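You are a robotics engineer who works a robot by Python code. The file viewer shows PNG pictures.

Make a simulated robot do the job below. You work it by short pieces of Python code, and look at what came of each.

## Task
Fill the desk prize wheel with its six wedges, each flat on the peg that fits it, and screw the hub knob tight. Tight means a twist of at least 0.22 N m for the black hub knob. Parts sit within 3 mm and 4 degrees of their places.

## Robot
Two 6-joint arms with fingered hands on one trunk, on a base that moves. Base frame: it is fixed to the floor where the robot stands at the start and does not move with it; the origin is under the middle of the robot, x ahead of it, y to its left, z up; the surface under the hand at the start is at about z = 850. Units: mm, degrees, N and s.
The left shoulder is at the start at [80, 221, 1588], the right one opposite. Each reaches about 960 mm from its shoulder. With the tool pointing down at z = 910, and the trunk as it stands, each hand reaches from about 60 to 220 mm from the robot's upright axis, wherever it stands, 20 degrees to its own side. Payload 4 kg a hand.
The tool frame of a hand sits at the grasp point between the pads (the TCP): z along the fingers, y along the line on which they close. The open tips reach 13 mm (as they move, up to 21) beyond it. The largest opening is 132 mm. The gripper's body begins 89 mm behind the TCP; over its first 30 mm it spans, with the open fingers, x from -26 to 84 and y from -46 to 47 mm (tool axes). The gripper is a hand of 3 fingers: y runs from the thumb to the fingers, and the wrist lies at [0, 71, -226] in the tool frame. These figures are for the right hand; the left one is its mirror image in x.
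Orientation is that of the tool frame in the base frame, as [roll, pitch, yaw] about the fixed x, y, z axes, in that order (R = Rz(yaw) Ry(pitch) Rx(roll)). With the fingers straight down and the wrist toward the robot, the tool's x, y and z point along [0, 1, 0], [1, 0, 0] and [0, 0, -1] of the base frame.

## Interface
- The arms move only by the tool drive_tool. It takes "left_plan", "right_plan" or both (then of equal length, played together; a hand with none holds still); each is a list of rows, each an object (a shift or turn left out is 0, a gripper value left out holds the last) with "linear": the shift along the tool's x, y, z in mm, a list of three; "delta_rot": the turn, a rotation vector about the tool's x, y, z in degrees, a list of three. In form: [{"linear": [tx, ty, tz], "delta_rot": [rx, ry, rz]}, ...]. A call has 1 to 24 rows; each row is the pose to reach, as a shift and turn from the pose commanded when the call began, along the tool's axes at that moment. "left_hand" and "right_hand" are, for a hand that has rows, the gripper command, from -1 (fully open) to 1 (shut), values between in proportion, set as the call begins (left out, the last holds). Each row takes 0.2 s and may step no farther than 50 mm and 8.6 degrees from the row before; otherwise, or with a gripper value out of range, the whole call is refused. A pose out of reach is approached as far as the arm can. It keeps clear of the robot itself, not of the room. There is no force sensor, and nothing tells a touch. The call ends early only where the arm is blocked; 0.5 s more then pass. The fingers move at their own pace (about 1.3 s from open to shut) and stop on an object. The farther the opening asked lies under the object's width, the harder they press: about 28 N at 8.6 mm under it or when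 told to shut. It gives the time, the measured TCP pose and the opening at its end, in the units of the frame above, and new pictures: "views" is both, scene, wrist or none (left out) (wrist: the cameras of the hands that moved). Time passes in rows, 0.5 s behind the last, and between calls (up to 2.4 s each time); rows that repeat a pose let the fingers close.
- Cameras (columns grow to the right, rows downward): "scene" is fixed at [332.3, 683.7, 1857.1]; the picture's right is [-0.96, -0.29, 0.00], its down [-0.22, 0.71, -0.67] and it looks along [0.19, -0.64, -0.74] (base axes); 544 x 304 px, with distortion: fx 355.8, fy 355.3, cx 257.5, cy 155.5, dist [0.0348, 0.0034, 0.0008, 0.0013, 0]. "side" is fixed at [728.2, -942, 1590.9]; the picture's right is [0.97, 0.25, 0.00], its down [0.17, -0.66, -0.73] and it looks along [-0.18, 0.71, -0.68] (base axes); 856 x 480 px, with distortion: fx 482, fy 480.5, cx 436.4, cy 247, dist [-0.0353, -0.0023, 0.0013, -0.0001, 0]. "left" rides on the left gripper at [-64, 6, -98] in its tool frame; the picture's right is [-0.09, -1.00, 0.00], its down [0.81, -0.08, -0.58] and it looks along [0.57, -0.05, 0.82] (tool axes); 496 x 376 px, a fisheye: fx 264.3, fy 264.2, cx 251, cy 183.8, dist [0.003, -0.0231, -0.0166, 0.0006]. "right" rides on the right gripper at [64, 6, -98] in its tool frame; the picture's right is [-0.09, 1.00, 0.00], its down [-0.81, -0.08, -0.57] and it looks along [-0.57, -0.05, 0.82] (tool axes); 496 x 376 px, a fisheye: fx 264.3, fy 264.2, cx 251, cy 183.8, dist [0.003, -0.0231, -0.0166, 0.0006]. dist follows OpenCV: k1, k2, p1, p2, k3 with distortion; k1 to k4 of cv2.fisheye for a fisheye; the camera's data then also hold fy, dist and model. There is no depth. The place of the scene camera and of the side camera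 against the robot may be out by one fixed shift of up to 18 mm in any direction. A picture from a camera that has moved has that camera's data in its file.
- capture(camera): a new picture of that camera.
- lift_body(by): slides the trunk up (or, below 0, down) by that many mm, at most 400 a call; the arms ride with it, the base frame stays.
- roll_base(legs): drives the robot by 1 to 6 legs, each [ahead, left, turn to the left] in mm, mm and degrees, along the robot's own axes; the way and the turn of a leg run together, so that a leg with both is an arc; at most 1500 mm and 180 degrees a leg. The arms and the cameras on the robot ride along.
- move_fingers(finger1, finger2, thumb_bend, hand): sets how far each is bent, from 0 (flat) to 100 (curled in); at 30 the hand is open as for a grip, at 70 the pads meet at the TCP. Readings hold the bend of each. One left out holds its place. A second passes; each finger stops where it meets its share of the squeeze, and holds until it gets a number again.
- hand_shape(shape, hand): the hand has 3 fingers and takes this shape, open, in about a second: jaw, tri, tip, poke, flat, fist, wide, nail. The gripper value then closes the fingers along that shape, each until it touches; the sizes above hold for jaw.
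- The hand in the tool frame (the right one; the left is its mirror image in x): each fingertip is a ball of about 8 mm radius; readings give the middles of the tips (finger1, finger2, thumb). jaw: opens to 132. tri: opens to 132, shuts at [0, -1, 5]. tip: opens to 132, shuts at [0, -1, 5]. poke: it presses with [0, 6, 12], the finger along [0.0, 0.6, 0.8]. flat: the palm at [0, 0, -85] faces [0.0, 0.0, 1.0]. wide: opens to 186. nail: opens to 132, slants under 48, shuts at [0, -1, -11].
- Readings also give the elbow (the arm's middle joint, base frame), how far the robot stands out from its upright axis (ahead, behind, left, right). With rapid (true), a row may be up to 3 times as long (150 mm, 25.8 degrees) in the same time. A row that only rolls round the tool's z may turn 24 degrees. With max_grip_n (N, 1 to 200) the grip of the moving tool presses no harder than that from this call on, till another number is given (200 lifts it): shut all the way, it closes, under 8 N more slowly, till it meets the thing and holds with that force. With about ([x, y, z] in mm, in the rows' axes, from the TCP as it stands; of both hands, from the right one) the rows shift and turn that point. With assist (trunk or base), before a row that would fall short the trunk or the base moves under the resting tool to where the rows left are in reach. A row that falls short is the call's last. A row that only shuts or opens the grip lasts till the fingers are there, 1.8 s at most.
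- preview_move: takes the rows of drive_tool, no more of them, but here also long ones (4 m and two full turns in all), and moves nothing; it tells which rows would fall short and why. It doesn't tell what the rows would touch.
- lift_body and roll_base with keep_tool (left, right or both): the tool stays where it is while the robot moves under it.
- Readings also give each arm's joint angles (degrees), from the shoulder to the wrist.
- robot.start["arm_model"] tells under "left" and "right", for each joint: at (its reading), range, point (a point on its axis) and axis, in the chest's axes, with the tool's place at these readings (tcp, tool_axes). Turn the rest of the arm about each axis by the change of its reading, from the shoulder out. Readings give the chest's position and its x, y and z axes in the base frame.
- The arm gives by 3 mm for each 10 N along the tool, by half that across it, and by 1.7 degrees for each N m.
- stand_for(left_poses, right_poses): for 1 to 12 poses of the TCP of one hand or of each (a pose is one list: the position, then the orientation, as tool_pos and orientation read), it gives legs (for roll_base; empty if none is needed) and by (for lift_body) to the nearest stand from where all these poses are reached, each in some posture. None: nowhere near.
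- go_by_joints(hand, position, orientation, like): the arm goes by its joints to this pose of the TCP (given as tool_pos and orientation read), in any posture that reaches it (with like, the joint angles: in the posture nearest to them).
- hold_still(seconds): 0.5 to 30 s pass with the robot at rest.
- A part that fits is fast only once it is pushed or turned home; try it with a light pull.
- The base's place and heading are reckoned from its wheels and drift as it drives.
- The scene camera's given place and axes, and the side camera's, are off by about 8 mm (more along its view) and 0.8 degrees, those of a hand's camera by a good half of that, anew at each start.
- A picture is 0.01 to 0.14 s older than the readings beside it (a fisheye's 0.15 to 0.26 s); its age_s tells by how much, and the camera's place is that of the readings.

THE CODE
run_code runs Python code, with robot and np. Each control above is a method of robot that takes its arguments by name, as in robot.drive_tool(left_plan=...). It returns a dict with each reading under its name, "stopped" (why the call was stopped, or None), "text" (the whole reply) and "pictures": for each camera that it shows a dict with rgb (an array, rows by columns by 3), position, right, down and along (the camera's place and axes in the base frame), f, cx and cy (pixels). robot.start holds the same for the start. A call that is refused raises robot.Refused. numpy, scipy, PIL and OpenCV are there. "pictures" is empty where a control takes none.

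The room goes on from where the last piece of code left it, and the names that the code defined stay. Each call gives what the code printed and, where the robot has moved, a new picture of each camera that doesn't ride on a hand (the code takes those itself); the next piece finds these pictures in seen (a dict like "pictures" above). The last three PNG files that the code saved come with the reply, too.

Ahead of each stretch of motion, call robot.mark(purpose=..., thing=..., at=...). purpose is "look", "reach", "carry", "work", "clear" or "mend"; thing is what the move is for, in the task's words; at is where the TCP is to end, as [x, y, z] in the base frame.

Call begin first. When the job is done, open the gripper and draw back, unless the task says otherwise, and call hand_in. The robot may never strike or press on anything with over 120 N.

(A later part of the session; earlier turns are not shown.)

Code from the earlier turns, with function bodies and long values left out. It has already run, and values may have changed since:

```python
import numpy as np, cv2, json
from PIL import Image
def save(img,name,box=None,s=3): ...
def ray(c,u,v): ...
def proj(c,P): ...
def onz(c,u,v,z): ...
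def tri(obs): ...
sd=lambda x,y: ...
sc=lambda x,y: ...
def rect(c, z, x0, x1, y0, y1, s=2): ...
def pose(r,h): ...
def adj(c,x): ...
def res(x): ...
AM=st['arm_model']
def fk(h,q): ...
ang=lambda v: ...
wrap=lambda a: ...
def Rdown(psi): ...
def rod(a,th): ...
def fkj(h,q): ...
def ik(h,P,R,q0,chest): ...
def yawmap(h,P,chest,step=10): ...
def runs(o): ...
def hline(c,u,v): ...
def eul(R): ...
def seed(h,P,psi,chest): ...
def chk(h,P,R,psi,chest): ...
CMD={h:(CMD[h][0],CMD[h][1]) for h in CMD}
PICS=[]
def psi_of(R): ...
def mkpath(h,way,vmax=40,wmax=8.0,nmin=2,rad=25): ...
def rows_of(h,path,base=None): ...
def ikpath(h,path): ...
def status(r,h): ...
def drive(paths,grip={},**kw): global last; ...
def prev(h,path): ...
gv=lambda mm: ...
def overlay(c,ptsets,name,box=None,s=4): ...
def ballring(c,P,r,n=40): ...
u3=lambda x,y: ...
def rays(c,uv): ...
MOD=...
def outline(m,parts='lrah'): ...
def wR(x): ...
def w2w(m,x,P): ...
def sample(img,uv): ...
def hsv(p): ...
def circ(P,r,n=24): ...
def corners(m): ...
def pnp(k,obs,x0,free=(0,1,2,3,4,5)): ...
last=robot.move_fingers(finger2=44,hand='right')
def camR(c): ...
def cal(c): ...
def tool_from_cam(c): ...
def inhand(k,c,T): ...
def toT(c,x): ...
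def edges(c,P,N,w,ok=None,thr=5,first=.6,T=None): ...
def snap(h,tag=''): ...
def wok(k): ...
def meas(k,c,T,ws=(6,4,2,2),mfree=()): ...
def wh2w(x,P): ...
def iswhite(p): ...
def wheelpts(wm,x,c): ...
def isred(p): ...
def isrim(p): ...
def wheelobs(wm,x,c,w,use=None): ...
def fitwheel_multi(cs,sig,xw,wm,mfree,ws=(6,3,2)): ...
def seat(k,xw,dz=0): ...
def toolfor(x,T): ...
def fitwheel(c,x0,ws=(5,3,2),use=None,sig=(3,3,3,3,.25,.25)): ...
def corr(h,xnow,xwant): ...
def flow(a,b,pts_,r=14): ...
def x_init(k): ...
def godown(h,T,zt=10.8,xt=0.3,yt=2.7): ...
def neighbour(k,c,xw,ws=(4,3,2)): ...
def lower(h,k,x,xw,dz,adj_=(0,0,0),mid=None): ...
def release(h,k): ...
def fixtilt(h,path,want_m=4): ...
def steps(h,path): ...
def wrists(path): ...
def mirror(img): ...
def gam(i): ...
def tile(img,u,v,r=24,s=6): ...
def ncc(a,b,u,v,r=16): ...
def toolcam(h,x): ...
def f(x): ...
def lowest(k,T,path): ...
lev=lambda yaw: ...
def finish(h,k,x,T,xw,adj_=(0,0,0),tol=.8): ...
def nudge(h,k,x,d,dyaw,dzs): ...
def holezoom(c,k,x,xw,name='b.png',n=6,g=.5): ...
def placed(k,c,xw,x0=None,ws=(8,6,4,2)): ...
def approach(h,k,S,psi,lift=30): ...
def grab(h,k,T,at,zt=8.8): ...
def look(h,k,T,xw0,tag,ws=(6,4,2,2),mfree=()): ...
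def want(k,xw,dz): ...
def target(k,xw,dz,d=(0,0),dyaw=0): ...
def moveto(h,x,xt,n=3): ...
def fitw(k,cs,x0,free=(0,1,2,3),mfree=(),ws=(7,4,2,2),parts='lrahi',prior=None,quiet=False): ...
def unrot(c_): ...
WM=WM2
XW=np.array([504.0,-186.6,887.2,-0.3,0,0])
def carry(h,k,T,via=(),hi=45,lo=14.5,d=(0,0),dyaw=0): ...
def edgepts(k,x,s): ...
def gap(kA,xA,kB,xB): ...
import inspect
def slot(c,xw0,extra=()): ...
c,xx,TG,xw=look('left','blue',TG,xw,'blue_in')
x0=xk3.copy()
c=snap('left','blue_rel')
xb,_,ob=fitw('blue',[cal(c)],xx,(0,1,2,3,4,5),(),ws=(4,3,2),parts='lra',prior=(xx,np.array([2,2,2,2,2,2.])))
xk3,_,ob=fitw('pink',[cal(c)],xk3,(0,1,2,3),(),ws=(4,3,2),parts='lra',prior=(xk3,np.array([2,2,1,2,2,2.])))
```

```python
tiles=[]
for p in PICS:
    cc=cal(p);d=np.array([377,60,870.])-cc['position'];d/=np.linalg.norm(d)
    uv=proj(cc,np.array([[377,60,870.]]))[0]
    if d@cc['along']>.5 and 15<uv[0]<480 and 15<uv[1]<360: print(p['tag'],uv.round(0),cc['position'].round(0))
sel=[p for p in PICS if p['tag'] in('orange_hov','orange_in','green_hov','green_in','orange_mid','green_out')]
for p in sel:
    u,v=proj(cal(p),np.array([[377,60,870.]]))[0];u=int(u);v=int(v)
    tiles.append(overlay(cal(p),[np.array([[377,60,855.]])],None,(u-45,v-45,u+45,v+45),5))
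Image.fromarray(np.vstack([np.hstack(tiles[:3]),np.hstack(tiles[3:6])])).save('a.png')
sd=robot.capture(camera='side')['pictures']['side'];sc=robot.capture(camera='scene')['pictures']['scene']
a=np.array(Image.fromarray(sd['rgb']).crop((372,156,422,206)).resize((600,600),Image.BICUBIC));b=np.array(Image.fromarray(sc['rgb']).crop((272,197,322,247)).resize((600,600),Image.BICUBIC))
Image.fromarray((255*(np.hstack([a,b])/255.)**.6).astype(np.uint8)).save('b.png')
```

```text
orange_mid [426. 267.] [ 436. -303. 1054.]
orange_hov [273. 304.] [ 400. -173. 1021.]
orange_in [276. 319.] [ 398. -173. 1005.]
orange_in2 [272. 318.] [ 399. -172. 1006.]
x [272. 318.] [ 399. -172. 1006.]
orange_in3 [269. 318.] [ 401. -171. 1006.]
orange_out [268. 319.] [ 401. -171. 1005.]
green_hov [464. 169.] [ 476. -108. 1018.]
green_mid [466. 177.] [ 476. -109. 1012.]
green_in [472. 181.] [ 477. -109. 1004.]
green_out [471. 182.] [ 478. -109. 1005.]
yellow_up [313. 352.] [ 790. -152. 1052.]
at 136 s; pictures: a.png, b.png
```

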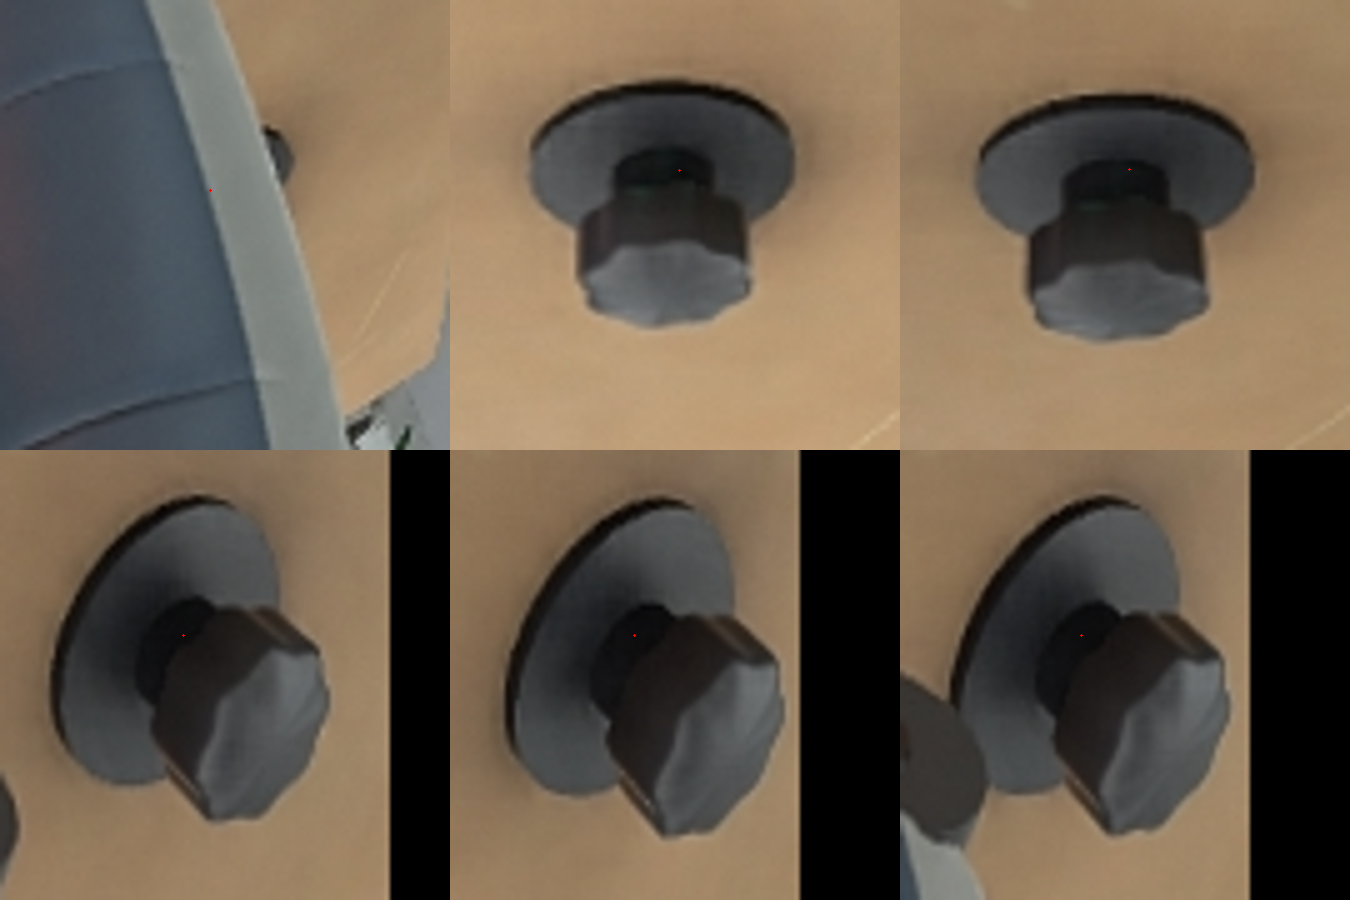

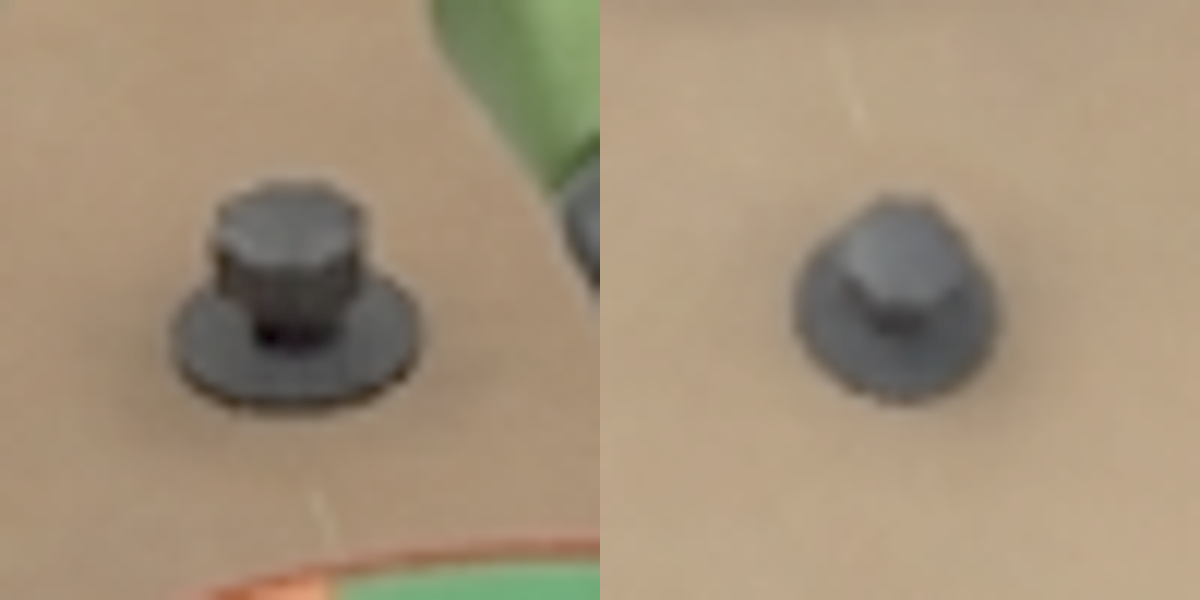

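```python
from scipy.optimize import least_squares
from scipy.spatial import ConvexHull
from scipy import ndimage as ndi
def hull_sd(uv,pts):
    H=ConvexHull(uv);return (pts@H.equations[:,:2].T+H.equations[:,2]).max(1)
TT=np.linspace(0,2*np.pi,72,endpoint=False);UC=np.c_[np.cos(TT),np.sin(TT),0*TT]
def cyl(x,r,z0,z1):
    Rk=wR(x);return x[:3]+np.r_[UC*r+[0,0,z0],UC*r+[0,0,z1]]@Rk.T
def knob_sd(cc,x,K,pts):
    return np.min([hull_sd(proj(cc,cyl(x,r,a,b)),pts) for r,a,b in((K['rf'],0,K['tf']),(K['rn'],K['tf'],K['z1']),(K['rh'],K['z1'],K['z2']))],0)
def sil(p,ctr,n=40):
    u,v=[int(t) for t in ctr];u0=max(u-n,0);v0=max(v-n,0);im=p['rgb'][v0:v+n,u0:u+n].astype(float)
    g=cv2.resize(im[...,0]-im[...,2],None,fx=4,fy=4,interpolation=cv2.INTER_CUBIC);L=cv2.resize(im[...,0],None,fx=4,fy=4,interpolation=cv2.INTER_CUBIC)
    bg=np.median(L);mk=(L<.68*bg)|(g<.35*np.median(g));mk=ndi.binary_fill_holes(mk);lab,_=ndi.label(mk);mk=lab==lab[(v-v0)*4,(u-u0)*4]
    cn=max(cv2.findContours(mk.astype(np.uint8),cv2.RETR_EXTERNAL,cv2.CHAIN_APPROX_NONE)[0],key=len)[::5,0].astype(float)
    return (cn+.5)/4-.5+[u0,v0]
obs=[]
for p in PICS:
    if p['tag'] in('orange_hov','orange_in','orange_in3','green_hov','green_mid'):
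        cc=cal(p);obs.append((cc,sil(p,proj(cc,np.array([[375,60,872.]]))[0])))
KN=dict(rf=26,tf=3,rn=9,z1=15,z2=30,rh=15);keys=list(KN)
def f(v):
    x=np.r_[v[:3],0,0,0];K=dict(zip(keys,v[3:]));return np.r_[np.concatenate([knob_sd(cc,x,K,E) for cc,E in obs]),(v[2]-855.5)*3,(K['rn']-9)*.5,(K['z1']-15)*.3]
s=least_squares(f,np.r_[375,60,855.5,list(KN.values())],loss='soft_l1',f_scale=.4);XK=np.r_[s.x[:3],0,0,0];KN=dict(zip(keys,s.x[3:]));print(XK,KN,np.median(abs(s.fun)))
tiles=[]
for cc,E in obs[:1]+obs[3:4]:
    u,v=E.mean(0).astype(int);tiles.append(overlay(cc,[cyl(XK,KN['rf'],0,KN['tf']),E,cyl(XK,KN['rh'],KN['z1'],KN['z2']),cyl(XK,KN['rn'],KN['tf'],KN['z1'])],None,(u-40,v-40,u+40,v+40),9))
Image.fromarray(np.hstack(tiles)).save('a.png')
ch=np.array(last['chest position'])
for h in('left','right'):
  for dz in(0,-100,-200):
    for dx in(0,-100,-150,-200,-250):
        cz=ch+[dx,0,dz];print(h,dz,dx,'hub',runs(yawmap(h,[504,-186.5,925],cz)),'knob',runs(yawmap(h,[375,60,880],cz)))
```

```text
[380.   58.8 855.5   0.    0.    0. ] {'rf': np.float64(27.876216957713414), 'tf': np.float64(2.8111767920914503), 'rn': np.float64(9.0), 'z1': np.float64(15.359490693695848), 'z2': np.float64(30.60341688737104), 'rh': np.float64(16.638325307411602)} 0.7616624623382009
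left 0 0 hub [(-220, -110), (20, 120)] knob [(-160, 200)]
left 0 -100 hub [(-210, -100), (20, 130)] knob [(-160, -40), (50, 180)]
left 0 -150 hub [(-200, -90), (20, 140)] knob [(-160, -40), (50, 180)]
left 0 -200 hub [(-200, -70), (10, 140)] knob [(-160, -40), (50, 180)]
left 0 -250 hub [(-190, 140)] knob [(-170, -40), (50, 170)]
left -100 0 hub [(-220, -140), (40, 120)] knob [(-160, -70), (110, 190)]
left -100 -100 hub [(-200, -120), (50, 130)] knob [(-160, -70), (90, 180)]
left -100 -150 hub [(-200, -120), (50, 130)] knob [(-160, -70), (90, 180)]
left -100 -200 hub [(-200, -110), (50, 140)] knob [(-160, -70), (90, 170)]
left -100 -250 hub [(-190, -100), (50, 140)] knob [(-160, -70), (80, 170)]
left -200 0 hub [(-210, -160), (60, 120)] knob []
left -200 -100 hub [(-200, -140), (70, 130)] knob [(-160, -100), (110, 180)]
left -200 -150 hub [(-200, -140), (70, 130)] knob [(-160, -100), (110, 170)]
left -200 -200 hub [(-190, -130), (70, 140)] knob [(-160, -100), (110, 170)]
left -200 -250 hub [(-190, -120), (70, 140)] knob [(-160, -100), (100, 170)]
right 0 0 hub [(-120, -20), (110, 220)] knob [(110, 250)]
right 0 -100 hub [(-130, -20), (100, 200)] knob [(-100, 10), (130, 240)]
right 0 -150 hub [(-140, -20), (90, 200)] knob [(-100, -20), (140, 230)]
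right 0 -200 hub [(-140, -10), (70, 200)] knob [(-110, -40), (160, 230)]
right 0 -250 hub [(-140, 190)] knob [(-110, -70), (180, 230)]
right -100 0 hub [(-120, -40), (140, 220)] knob [(-90, 20), (150, 250)]
right -100 -100 hub [(-130, -50), (120, 200)] knob [(-100, 10), (130, 240)]
right -100 -150 hub [(-130, -50), (120, 200)] knob [(-100, 10), (120, 230)]
right -100 -200 hub [(-140, -50), (110, 200)] knob [(-110, 230)]
right -100 -250 hub [(-140, -50), (100, 190)] knob [(-110, 0), (110, 220)]
right -200 0 hub [(-120, -60), (160, 210)] knob [(-80, -10), (170, 250)]
right -200 -100 hub [(-130, -70), (140, 200)] knob [(-100, -20), (160, 240)]
right -200 -150 hub [(-130, -70), (140, 200)] knob [(-100, -20), (150, 230)]
right -200 -200 hub [(-140, -70), (130, 190)] knob [(-110, -20), (140, 230)]
right -200 -250 hub [(-140, -70), (120, 190)] knob [(-110, -20), (130, 220)]
at 136 s; pictures: a.png
```

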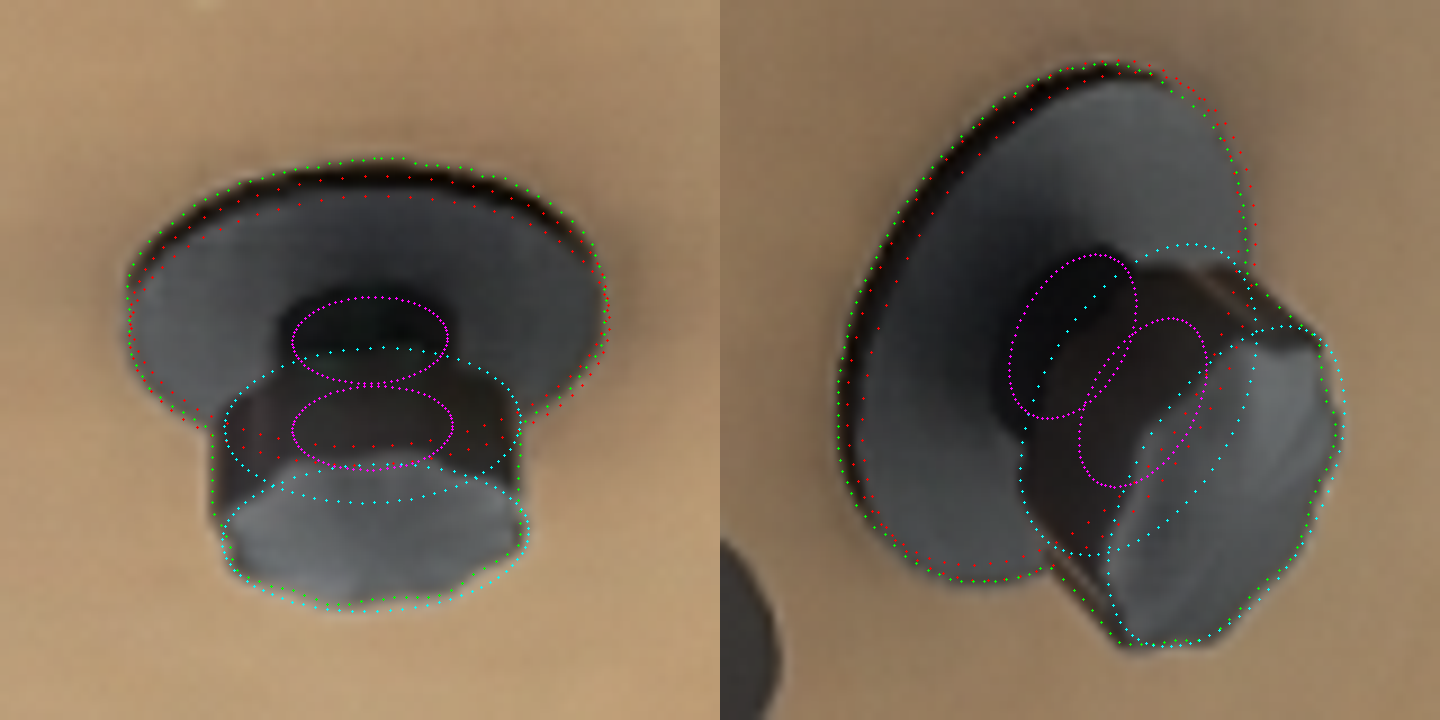

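```python
print({k:v for k,v in last.items() if 'stand' in k or 'base' in k or 'out' in k})
print(AM['left']['range'])
for dx in(-230,-250,-270,-290,-310):
    o=yawmap('left',[504,-186.5,925],ch+[dx,0,0]);rg=np.array(AM['left']['range'])
    Q=np.array([o[k][1] for k in sorted(o) if o[k][0]]);print(dx,runs(o),Q.min(0).round(0),Q.max(0).round(0),'knob',runs(yawmap('left',[380,58,878],ch+[dx,0,0])))
print('chair',onz(sc,np.array([[510,80.]]),0) if True else 0, onz(sc,np.array([[480,75.]]),0))
save(sc['rgb'],'a.png',None,2.5)
tiles=[]
for t in('yellow_hov','yellow_in','orange_in3','green_in','purple_in','pink_push3'):
    p=[q for q in PICS if q['tag']==t][0];u,v=proj(cal(p),np.array([[504,-186.5,899.]]))[0].astype(int)
    tiles.append(overlay(cal(p),[np.array([[504,-186.5,887.]])],None,(u-35,v-35,u+35,v+35),7))
Image.fromarray(np.vstack([np.hstack(tiles[:3]),np.hstack(tiles[3:6])])).save('b.png')
```

```text
{"left joints allow a turn about the tool's z of": [50.0, -100.0], 'stands out': [465.0, 290.0, 320.0, 572.0]}
[[-107.0, 107.0], [-66.0, 124.0], [0.0, 0.0], [2.0, 147.0], [-164.0, 164.0], [-115.0, 115.0], [-172.0, 172.0]]
-230 [(-200, 140)] [ -36.    6.    0.   36.  -40. -111. -168.] [-19.  35.   0.  79.  40. -46. 160.] knob [(-170, -40), (50, 170)]
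-250 [(-190, 140)] [ -34.    9.    0.   19.  -41. -104. -154.] [-18.  44.   0.  75.  41. -46. 158.] knob [(-170, -40), (50, 170)]
-270 [(-190, -70), (20, 140)] [ -33.   12.    0.   19.  -41.  -96. -155.] [-17.  43.   0.  71.  41. -46. 156.] knob [(-170, -40), (40, 170)]
-290 [(-190, -90), (40, 140)] [ -32.   15.    0.   19.  -41.  -88. -156.] [-17.  43.   0.  67.  41. -44. 154.] knob [(-170, -30), (40, 170)]
-310 [(-190, -110), (60, 150)] [ -31.   18.    0.   24.  -42.  -79. -157.] [-16.  41.   0.  62.  42. -41. 169.] knob [(-170, -20), (30, 170)]
Traceback (most recent call last):
  File "code102", line 6, in <module>
    print('chair',onz(sc,np.array([[510,80.]]),0) if True else 0, onz(sc,np.array([[480,75.]]),0))
                  ~~~^^^^^^^^^^^^^^^^^^^^^^^^^^^^
TypeError: onz() missing 1 required positional argument: 'z'
at 136 s; pictures: none, as the robot has not moved
```

```python
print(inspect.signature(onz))
print('chair',onz(sc,510,80,0), onz(sc,480,75,0))
F=np.array([[x,y,0.] for x in np.arange(-11-290,230,25) for y in(-185-330,-185+330)]+[[-11-290,y,0.] for y in np.arange(-515,146,25)])
overlay(sc,[F],'a.png',None,2.5);overlay(sd,[F],'c.png',None,1.5)
tiles=[]
for t in('yellow_hov','yellow_in','orange_in3','green_in','purple_in','pink_push3'):
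    p=[q for q in PICS if q['tag']==t][0];u,v=proj(cal(p),np.array([[504,-186.5,899.]]))[0].astype(int)
    tiles.append(overlay(cal(p),[np.array([[504,-186.5,887.]])],None,(u-35,v-35,u+35,v+35),7))
Image.fromarray(np.vstack([np.hstack(tiles[:3]),np.hstack(tiles[3:6])])).save('b.png')
```

```text
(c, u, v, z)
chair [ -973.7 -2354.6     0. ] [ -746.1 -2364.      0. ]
at 136 s; pictures: a.png, c.png, b.png
```

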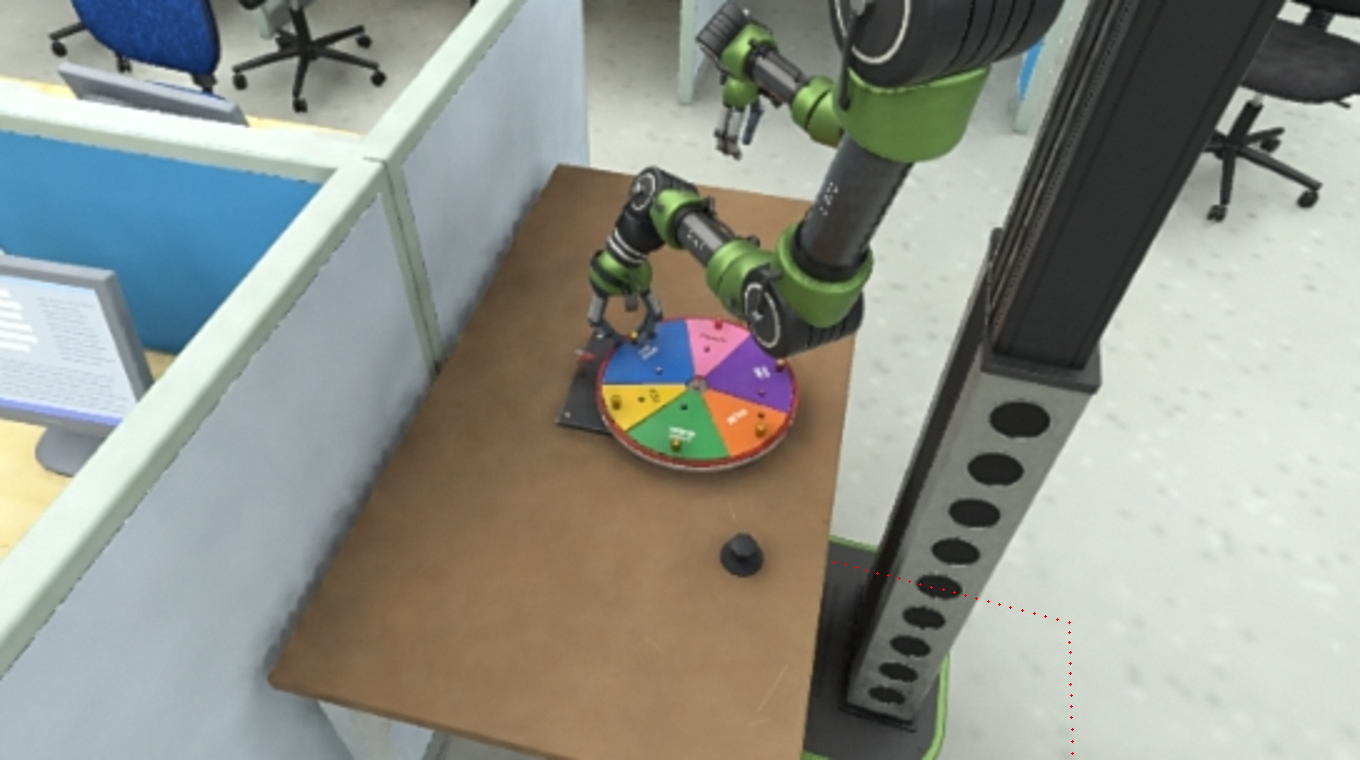

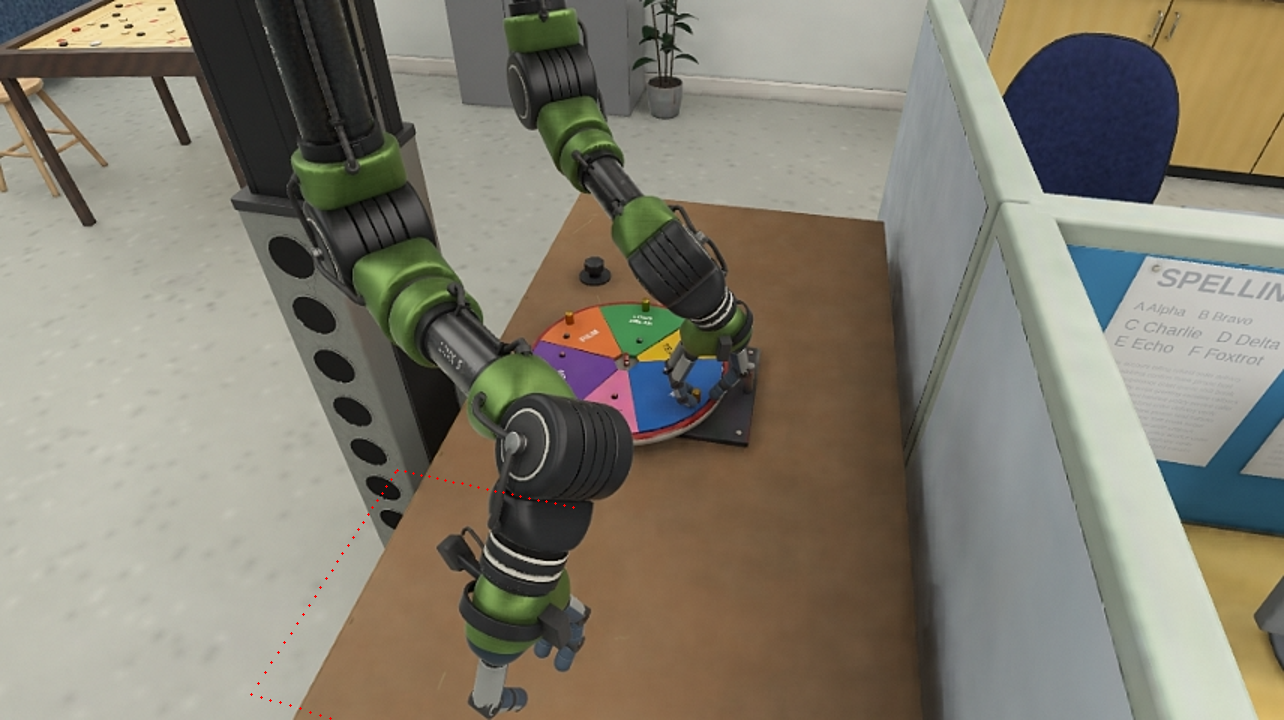

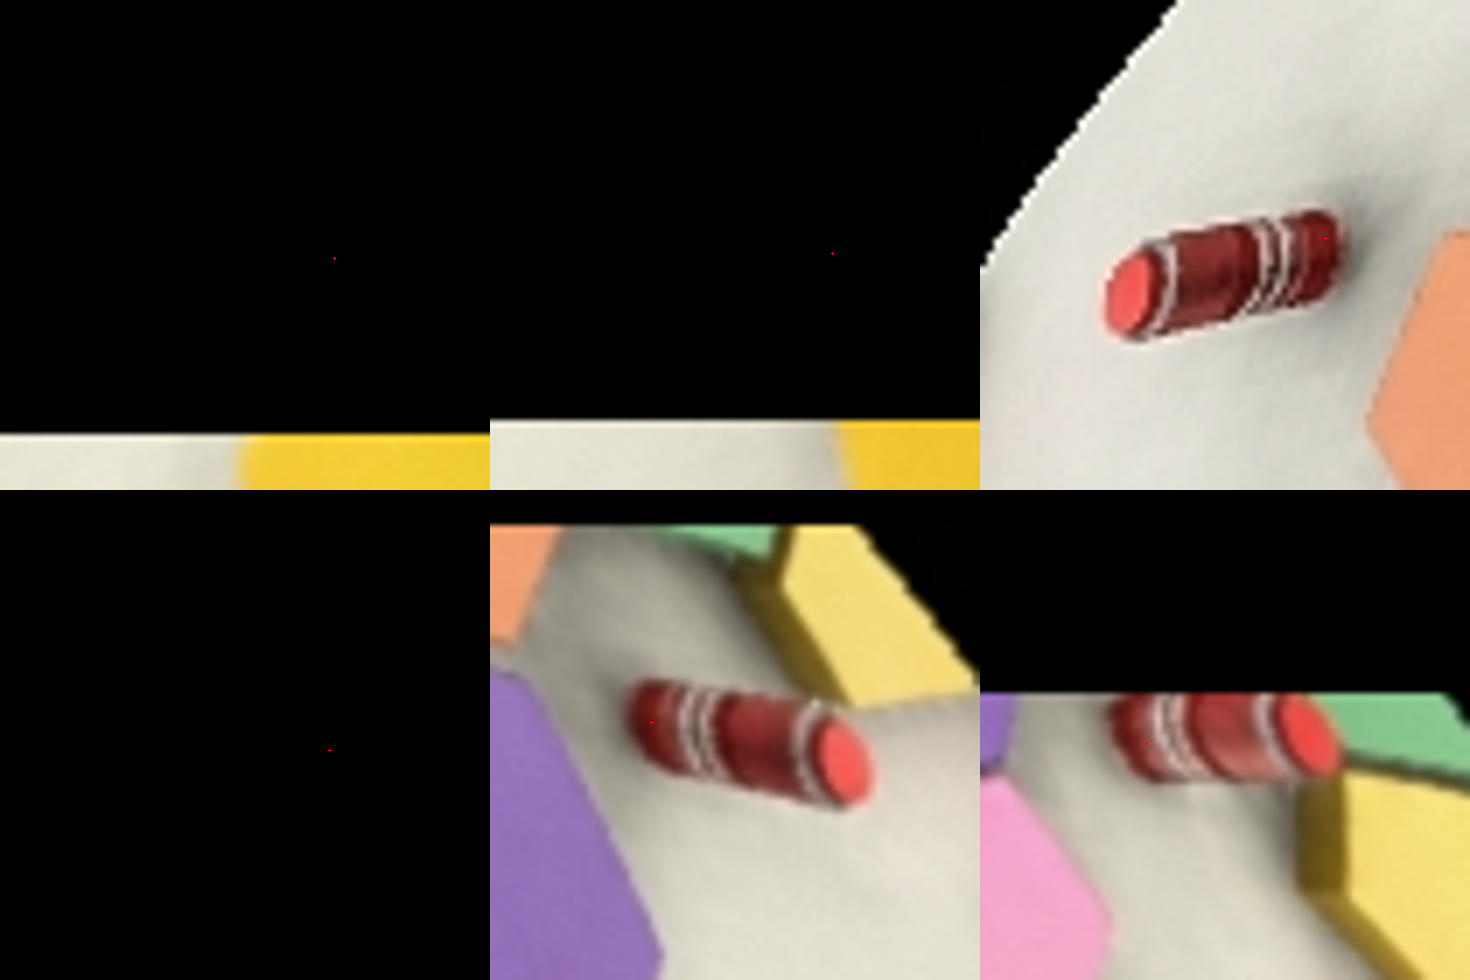

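```python
p,R=CMD['left']
robot.mark(purpose='clear',thing='blue wedge',at=(p+[0,0,50]).round(0).tolist())
u=R[:,1]*[1,1,0]
drive({'left':mkpath('left',[(p+u*2+[0,0,18],R,14),(p+[0,0,50],R)],vmax=25)})
c=snap('left','blue_up');save(c['rgb'],'a.png',None,3)
robot.mark(purpose='reach',thing='black hub knob',at=[380,58,878])
last=robot.roll_base(legs=[[-240,0,0]]);print(last['text'])
for h in('left','right'): CMD[h]=pose(last,h);status(last,h)
```

```text
left pos [ 624.2 -240.4  953.2] psi -155.2 tilt [-6.5  2.8] err [-0.4 -1.1 -0.5] open 17.7 tips [[-12.2, 17.1, 5.5], [11.2, 17.8, 5.6], [-0.2, -18.1, 3.8]] q [-48.5, 6.6, 0.0, 83.8, -35.1, -84.7, -107.2] stop None chestz 1586.4
time_s: 139.8
left_tool_pos: [381.4, -238.8, 953.3]
left_orientation: [175.2, 5.3, -65.8]
left_opening: 17.7
left_shape: jaw
left_bend: [65.0, 65.0, 64.0]
left_fingertips: [[-12.2, 17.1, 5.5], [11.2, 17.8, 5.6], [-0.2, -18.1, 3.8]]
left_joint angles: [-48.5, 6.5, 0.0, 83.9, -35.2, -84.7, -107.2]
left_elbow: [114.4, -23.9, 1218.3]
right_tool_pos: [317.8, -688.5, 974.5]
right_orientation: [-179.9, 0.3, 159.9]
right_opening: 30.0
right_shape: jaw
right_bend: [61.0, 61.0, 60.0]
right_fingertips: [[11.9, 22.1, 5.2], [-12.4, 22.7, 4.4], [0.7, -24.7, 3.8]]
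right_joint angles: [37.9, -4.4, 0.0, 99.1, -38.2, -82.1, -106.7]
right_elbow: [70.2, -407.4, 1209.2]
trunk travel left (down, up): [-840.0, 0.0]
robot x, y, heading: [-13.7, -182.2, -0.1]
stands out: [463.0, 290.0, 320.0, 572.0]
chest position: [-17.0, -183.4, 1586.2]
chest axes: [[1.0, -0.0015, 0.0004], [0.0015, 1.0, 0.001], [-0.0004, -0.001, 1.0]]
left pos [ 381.4 -238.8  953.3] psi -155.4 tilt [-6.5  2.8] err [0. 0. 0.] open 17.7 tips [[-12.2, 17.1, 5.5], [11.2, 17.8, 5.6], [-0.2, -18.1, 3.8]] q [-48.5, 6.5, 0.0, 83.9, -35.2, -84.7, -107.2] stop None chestz 1586.2
right pos [ 317.8 -688.5  974.5] psi 69.9 tilt [ 0.2 -0.2] err [0. 0. 0.] open 30.0 tips [[11.9, 22.1, 5.2], [-12.4, 22.7, 4.4], [0.7, -24.7, 3.8]] q [37.9, -4.4, 0.0, 99.1, -38.2, -82.1, -106.7] stop None chestz 1586.2
at 140 s; pictures: scene, side, a.png
```

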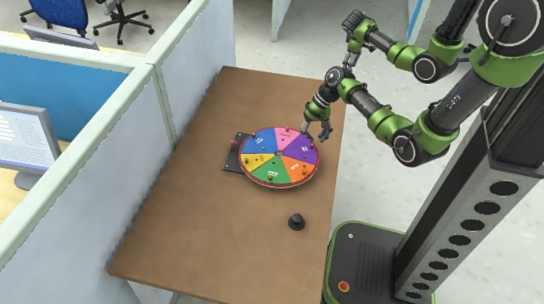

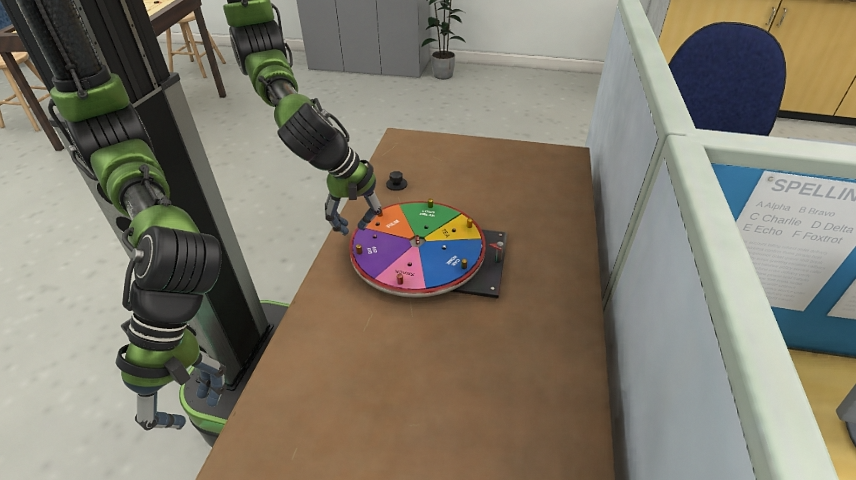

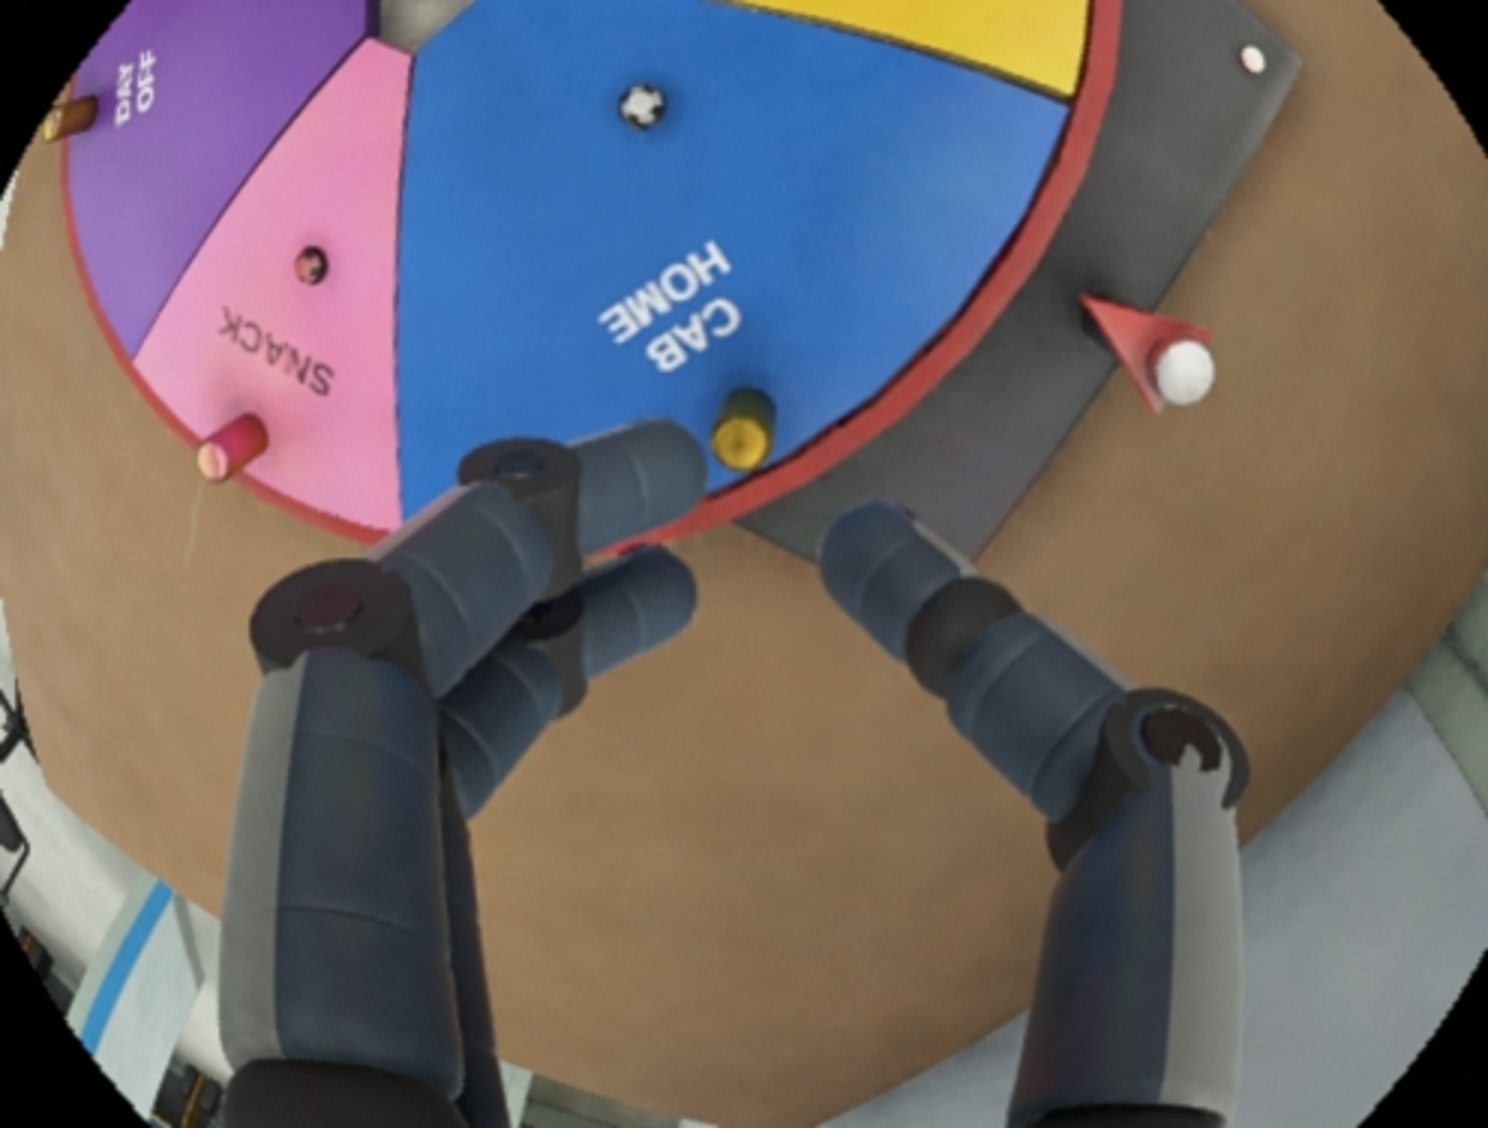

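```python
CMD['left']=(CMD['left'][0]+[0.4,1.1,0.5],CMD['left'][1])
c=snap('left','rolled');xwR,Ew=fitwheel(c,XW,sig=(6,6,3,1,1,1));overlay(cal(c),[wheelpts(WM,xwR,cal(c))[0],Ew],'a.png',None,3)
ch=np.array(last['chest position'])
for z in(880,925,950):print(z,'knob',runs(yawmap('left',[380,58,z],ch,5)),'hub',runs(yawmap('left',[504,-186.5,z],ch,5)))
```

```text
wheel [500.71, -185.49, 888.93, -0.34, 0.73, -0.31] {np.str_('pink'): (2, 1.41), np.str_('ri'): (6, 1.16), np.str_('ro'): (41, 0.15), np.str_('screw'): (9, 0.11)}
880 knob [(-170, -40), (45, 175)] hub [(-200, -90), (35, 145)]
925 knob [(-170, -55), (65, 175)] hub [(-200, 145)]
950 knob [(-165, -65), (70, 175)] hub [(-195, -60), (5, 145)]
at 140 s; pictures: a.png
```

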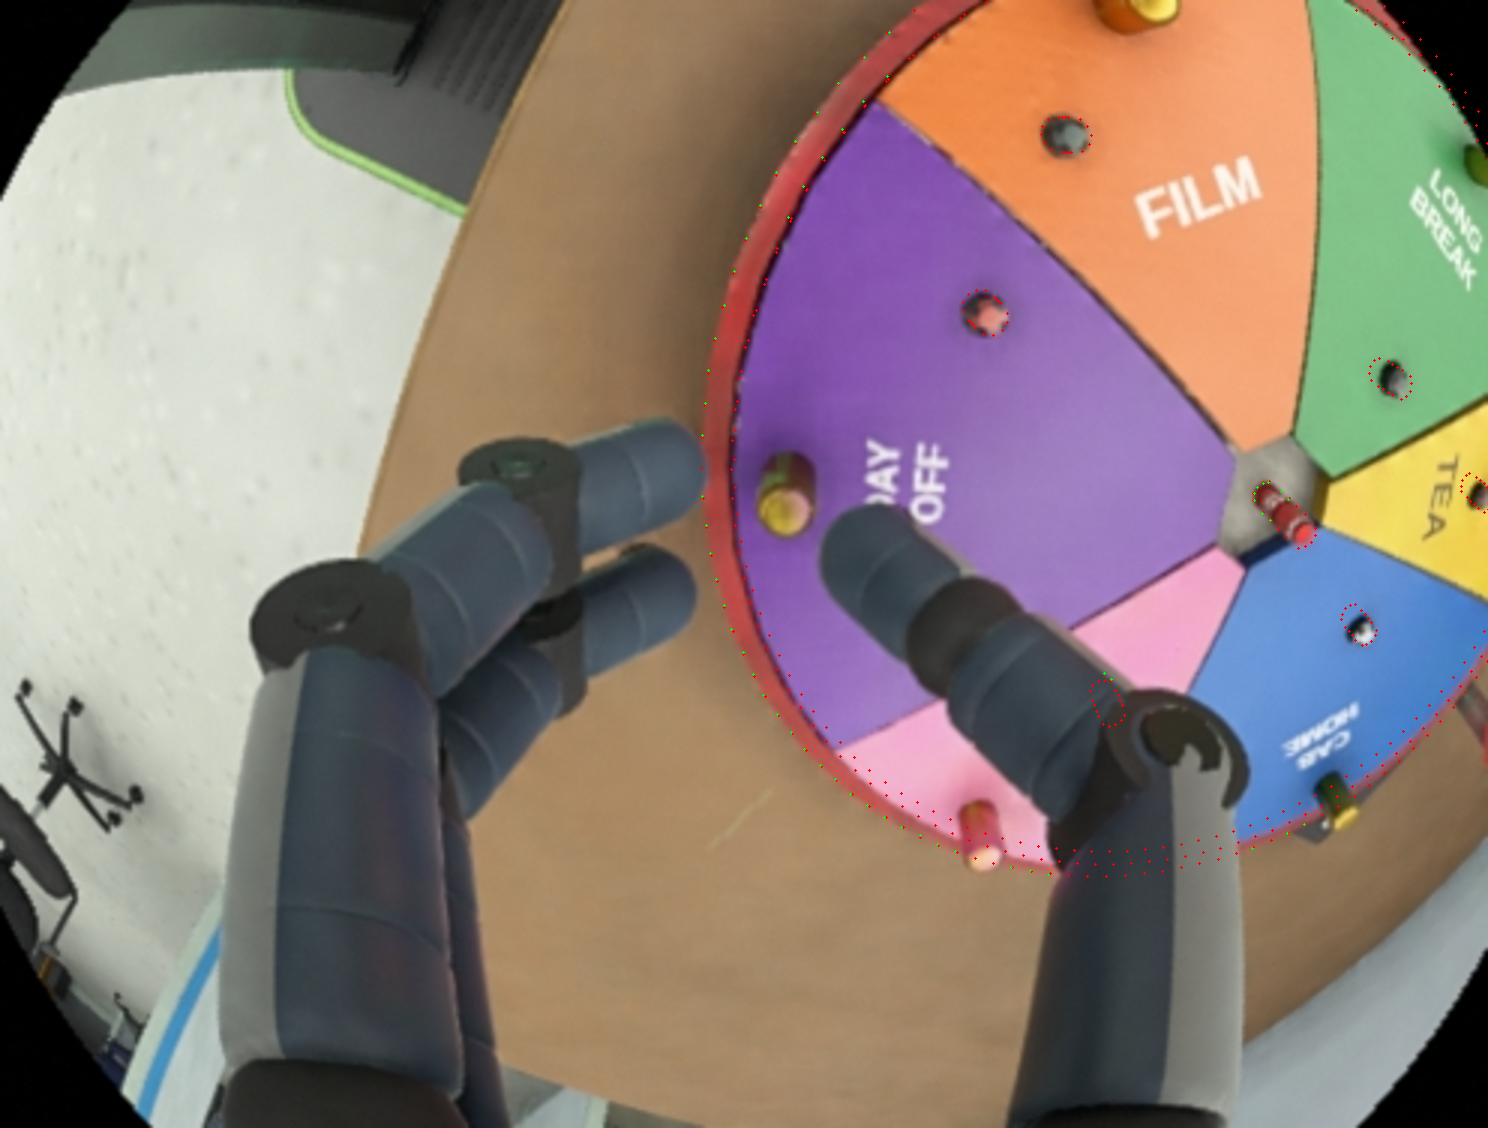

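```python
XW0=np.array(XW,float).copy();XW=np.array([501,-185.6,887.6,-0.4,0,0.])
p,R=CMD['left'];Rg=Rdown(-60);G=np.array([377,59,0.])-Rg[:,1]*2
robot.mark(purpose='reach',thing='black hub knob',at=[float(G[0]),float(G[1]),878])
path=mkpath('left',[(G+[0,-30,945],Rdown(-74)),(G+[0,0,912],Rg,25)],vmax=40,wmax=8)
o=ikpath('left',path);print(len(path),o[:,-2].max(),o[:,-1].min());assert o[:,-1].min()>3 and o[:,-2].max()<1
drive({'left':path+[path[-1]]},{'left':gv(52)})
c=snap('left','knob_hov');cc=cal(c);xk=np.r_[377,59,855.5,0,0,0.]
overlay(cc,[cyl(xk,KN['rf'],0,KN['tf']),cyl(xk,KN['rh'],KN['z1'],KN['z2'])],'a.png',None,3)
```

```text
14 0.12049766230613398 7.24094077042696
left pos [377.5  58.8 910.4] psi -59.9 tilt [-0.2 -0.2] err [ 1.5 -1.9 -1.6] open 51.6 tips [[-12.6, 34.4, 5.1], [12.8, 33.7, 5.5], [-0.1, -35.2, 3.4]] q [-6.4, -3.9, 0.0, 87.9, -32.6, -107.5, -57.0] stop None chestz 1587.5
at 143 s; pictures: scene, side, a.png
```

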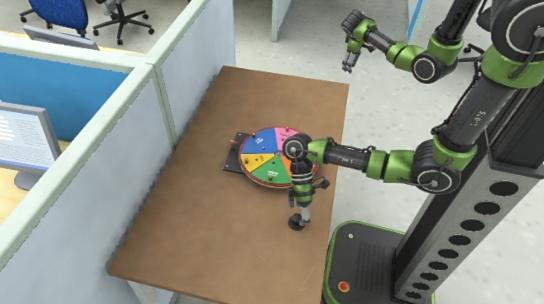

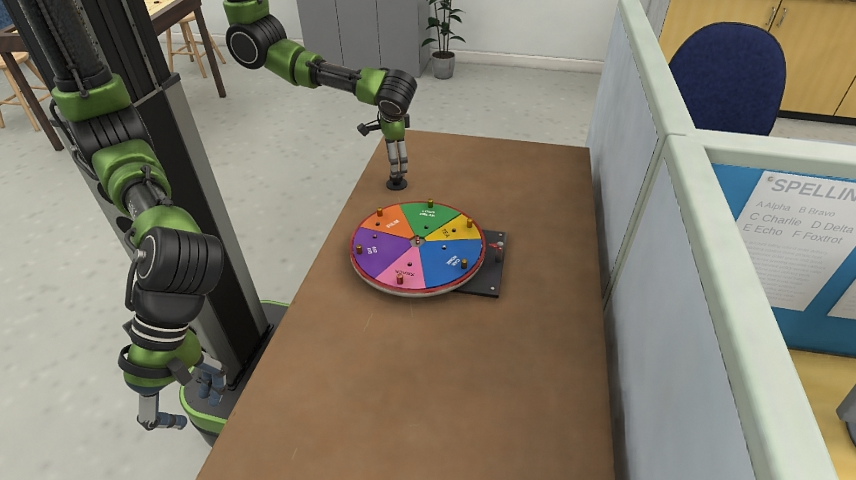

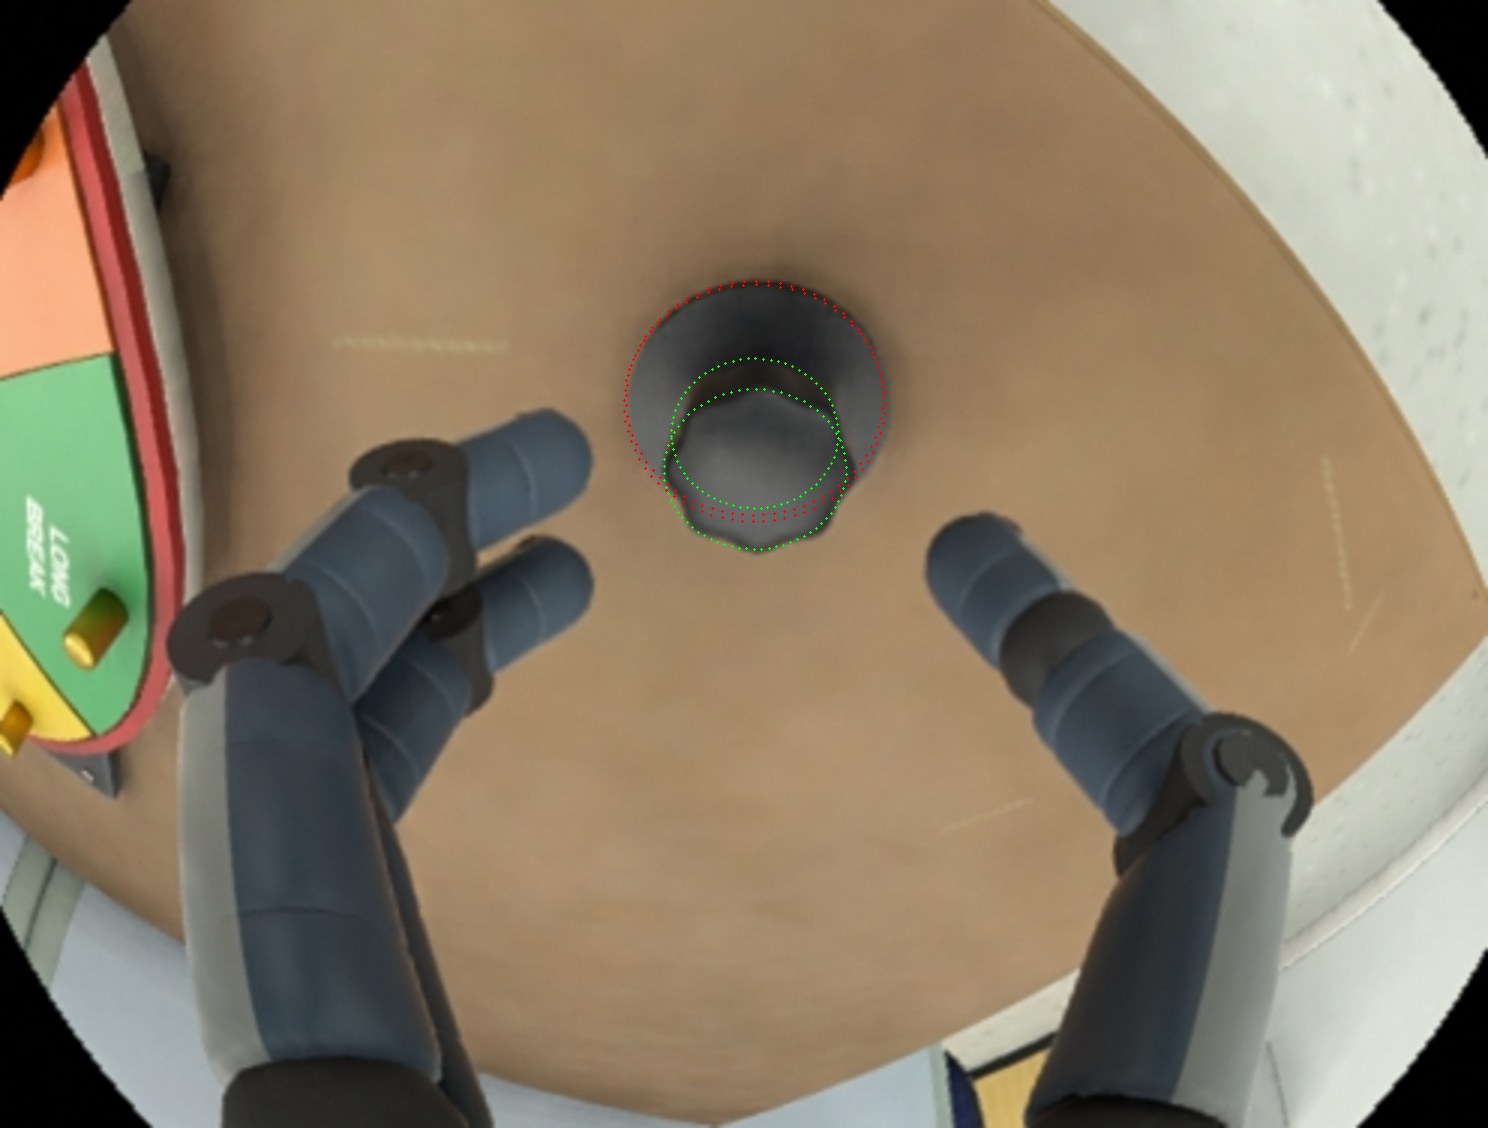

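```python
def fingermask(c,uv):
    """True where a pixel is hidden by the hand (tip balls and the links behind them)"""
    cc=cal(c);pt,Rt=tool_from_cam(c);hid=np.zeros(len(uv),bool)
    for t in c['tips']:
        for s in np.linspace(0,45,10):
            P=pt+Rt@(t+[0,np.sign(t[1])*s*.75,-s*.66-4.5]);q=proj(cc,P[None])[0];r=264*10.5/np.linalg.norm(P-cc['position'])
            hid|=np.linalg.norm(uv-q,axis=1)<r
    return hid
def knobpts(K,x,cc):
    Rk=wR(x);t=np.linspace(0,2*np.pi,96,endpoint=False);n=np.c_[np.cos(t),np.sin(t),0*t]
    cam=Rk.T@(cc['position']-x[:3]);near=(n[:,:2]@cam[:2])>K['rf']
    F=n*K['rf']+np.outer(np.where(near,0,K['tf']),[0,0,1])
    H=n*(K['rh']+K['al']*np.cos(8*t))[:,None]+[0,0,K['z2']]
    return x[:3]+np.r_[F,H]@Rk.T,np.r_[n,n]@Rk.T,np.array(['f']*96+['h']*96)
def fitknob(c,x0,free=(0,1,2,3),kfree=(),ws=(5,3,2,2),sig=(3,3,3,20,3,3),quiet=False):
    cc=cal(c);x=np.array(x0,float);K=dict(KN);free=list(free);sig=np.array(sig,float)
    for w in ws:
        P,N,L=knobpts(K,x,cc);E,n,V=edges(cc,P,N,w,thr=2.5,first=.8);uv=proj(cc,P)
        V&=~fingermask(c,uv);V&=~((L=='f')&(hull_sd(proj(cc,cyl(x,K['rh']+K['al'],K['z1'],K['z2'])),uv)<2.5))
        def f(v,raw=False):
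            xx=x.copy();xx[free]=v[:len(free)];KK=dict(K);KK.update(zip(kfree,v[len(free):]))
            r=((proj(cc,knobpts(KK,xx,cc)[0])-E)*n).sum(1)[V]
            return r if raw else np.r_[r,.3*((xx-x0)/sig)[free]]
        s=least_squares(f,np.r_[x[free],[K[a] for a in kfree]],loss='cauchy',f_scale=max(.3,w/6));x[free]=s.x[:len(free)];K.update(zip(kfree,s.x[len(free):]))
    r=f(s.x,True);pt,Rt=tool_from_cam(c)
    if not quiet:print('knob',x.round(2).tolist(),{a:round(float(K[a]),2) for a in kfree},'n',(V&(L=='f')).sum(),(V&(L=='h')).sum(),'inl',(abs(r)<.6).sum(),'med %.2f'%np.median(abs(r)),'| in tool base',(Rt.T@(x[:3]-pt)).round(2).tolist(),'top',(Rt.T@(x[:3]+wR(x)[:,2]*K['z2']-pt)).round(2).tolist(),'lobe-psi %.1f'%((x[3]-psi_of(Rt)+22.5)%45-22.5))
    return x,K,E[V],np.median(abs(r))
KN.update(al=.6,rh=16.5,rf=28,tf=3,z2=31)
best=min((fitknob(c,np.r_[377,59,855.5,a,0,0],(0,1,2,3),('rh','z2','al'),quiet=True) for a in(0,15,30)),key=lambda t:t[3]-t[1]['al']*.1)
xk,K,E,_=fitknob(c,best[0],(0,1,2,3),('rh','z2','al'))
u,v=proj(cc,xk[None,:3])[0].astype(int)
overlay(cc,[knobpts(K,xk,cc)[0],E],'a.png',(u-70,v-60,u+70,v+70),9)
```

```text
knob [376.08, 59.6, 856.35, 32.81, 0.0, 0.0] {'rh': 16.33, 'z2': 31.37, 'al': 0.69} n 66 92 inl 123 med 0.23 | in tool base [1.2, -0.35, 54.52] top [1.15, -0.27, 23.15] lobe-psi 2.7
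at 143 s; pictures: a.png
```

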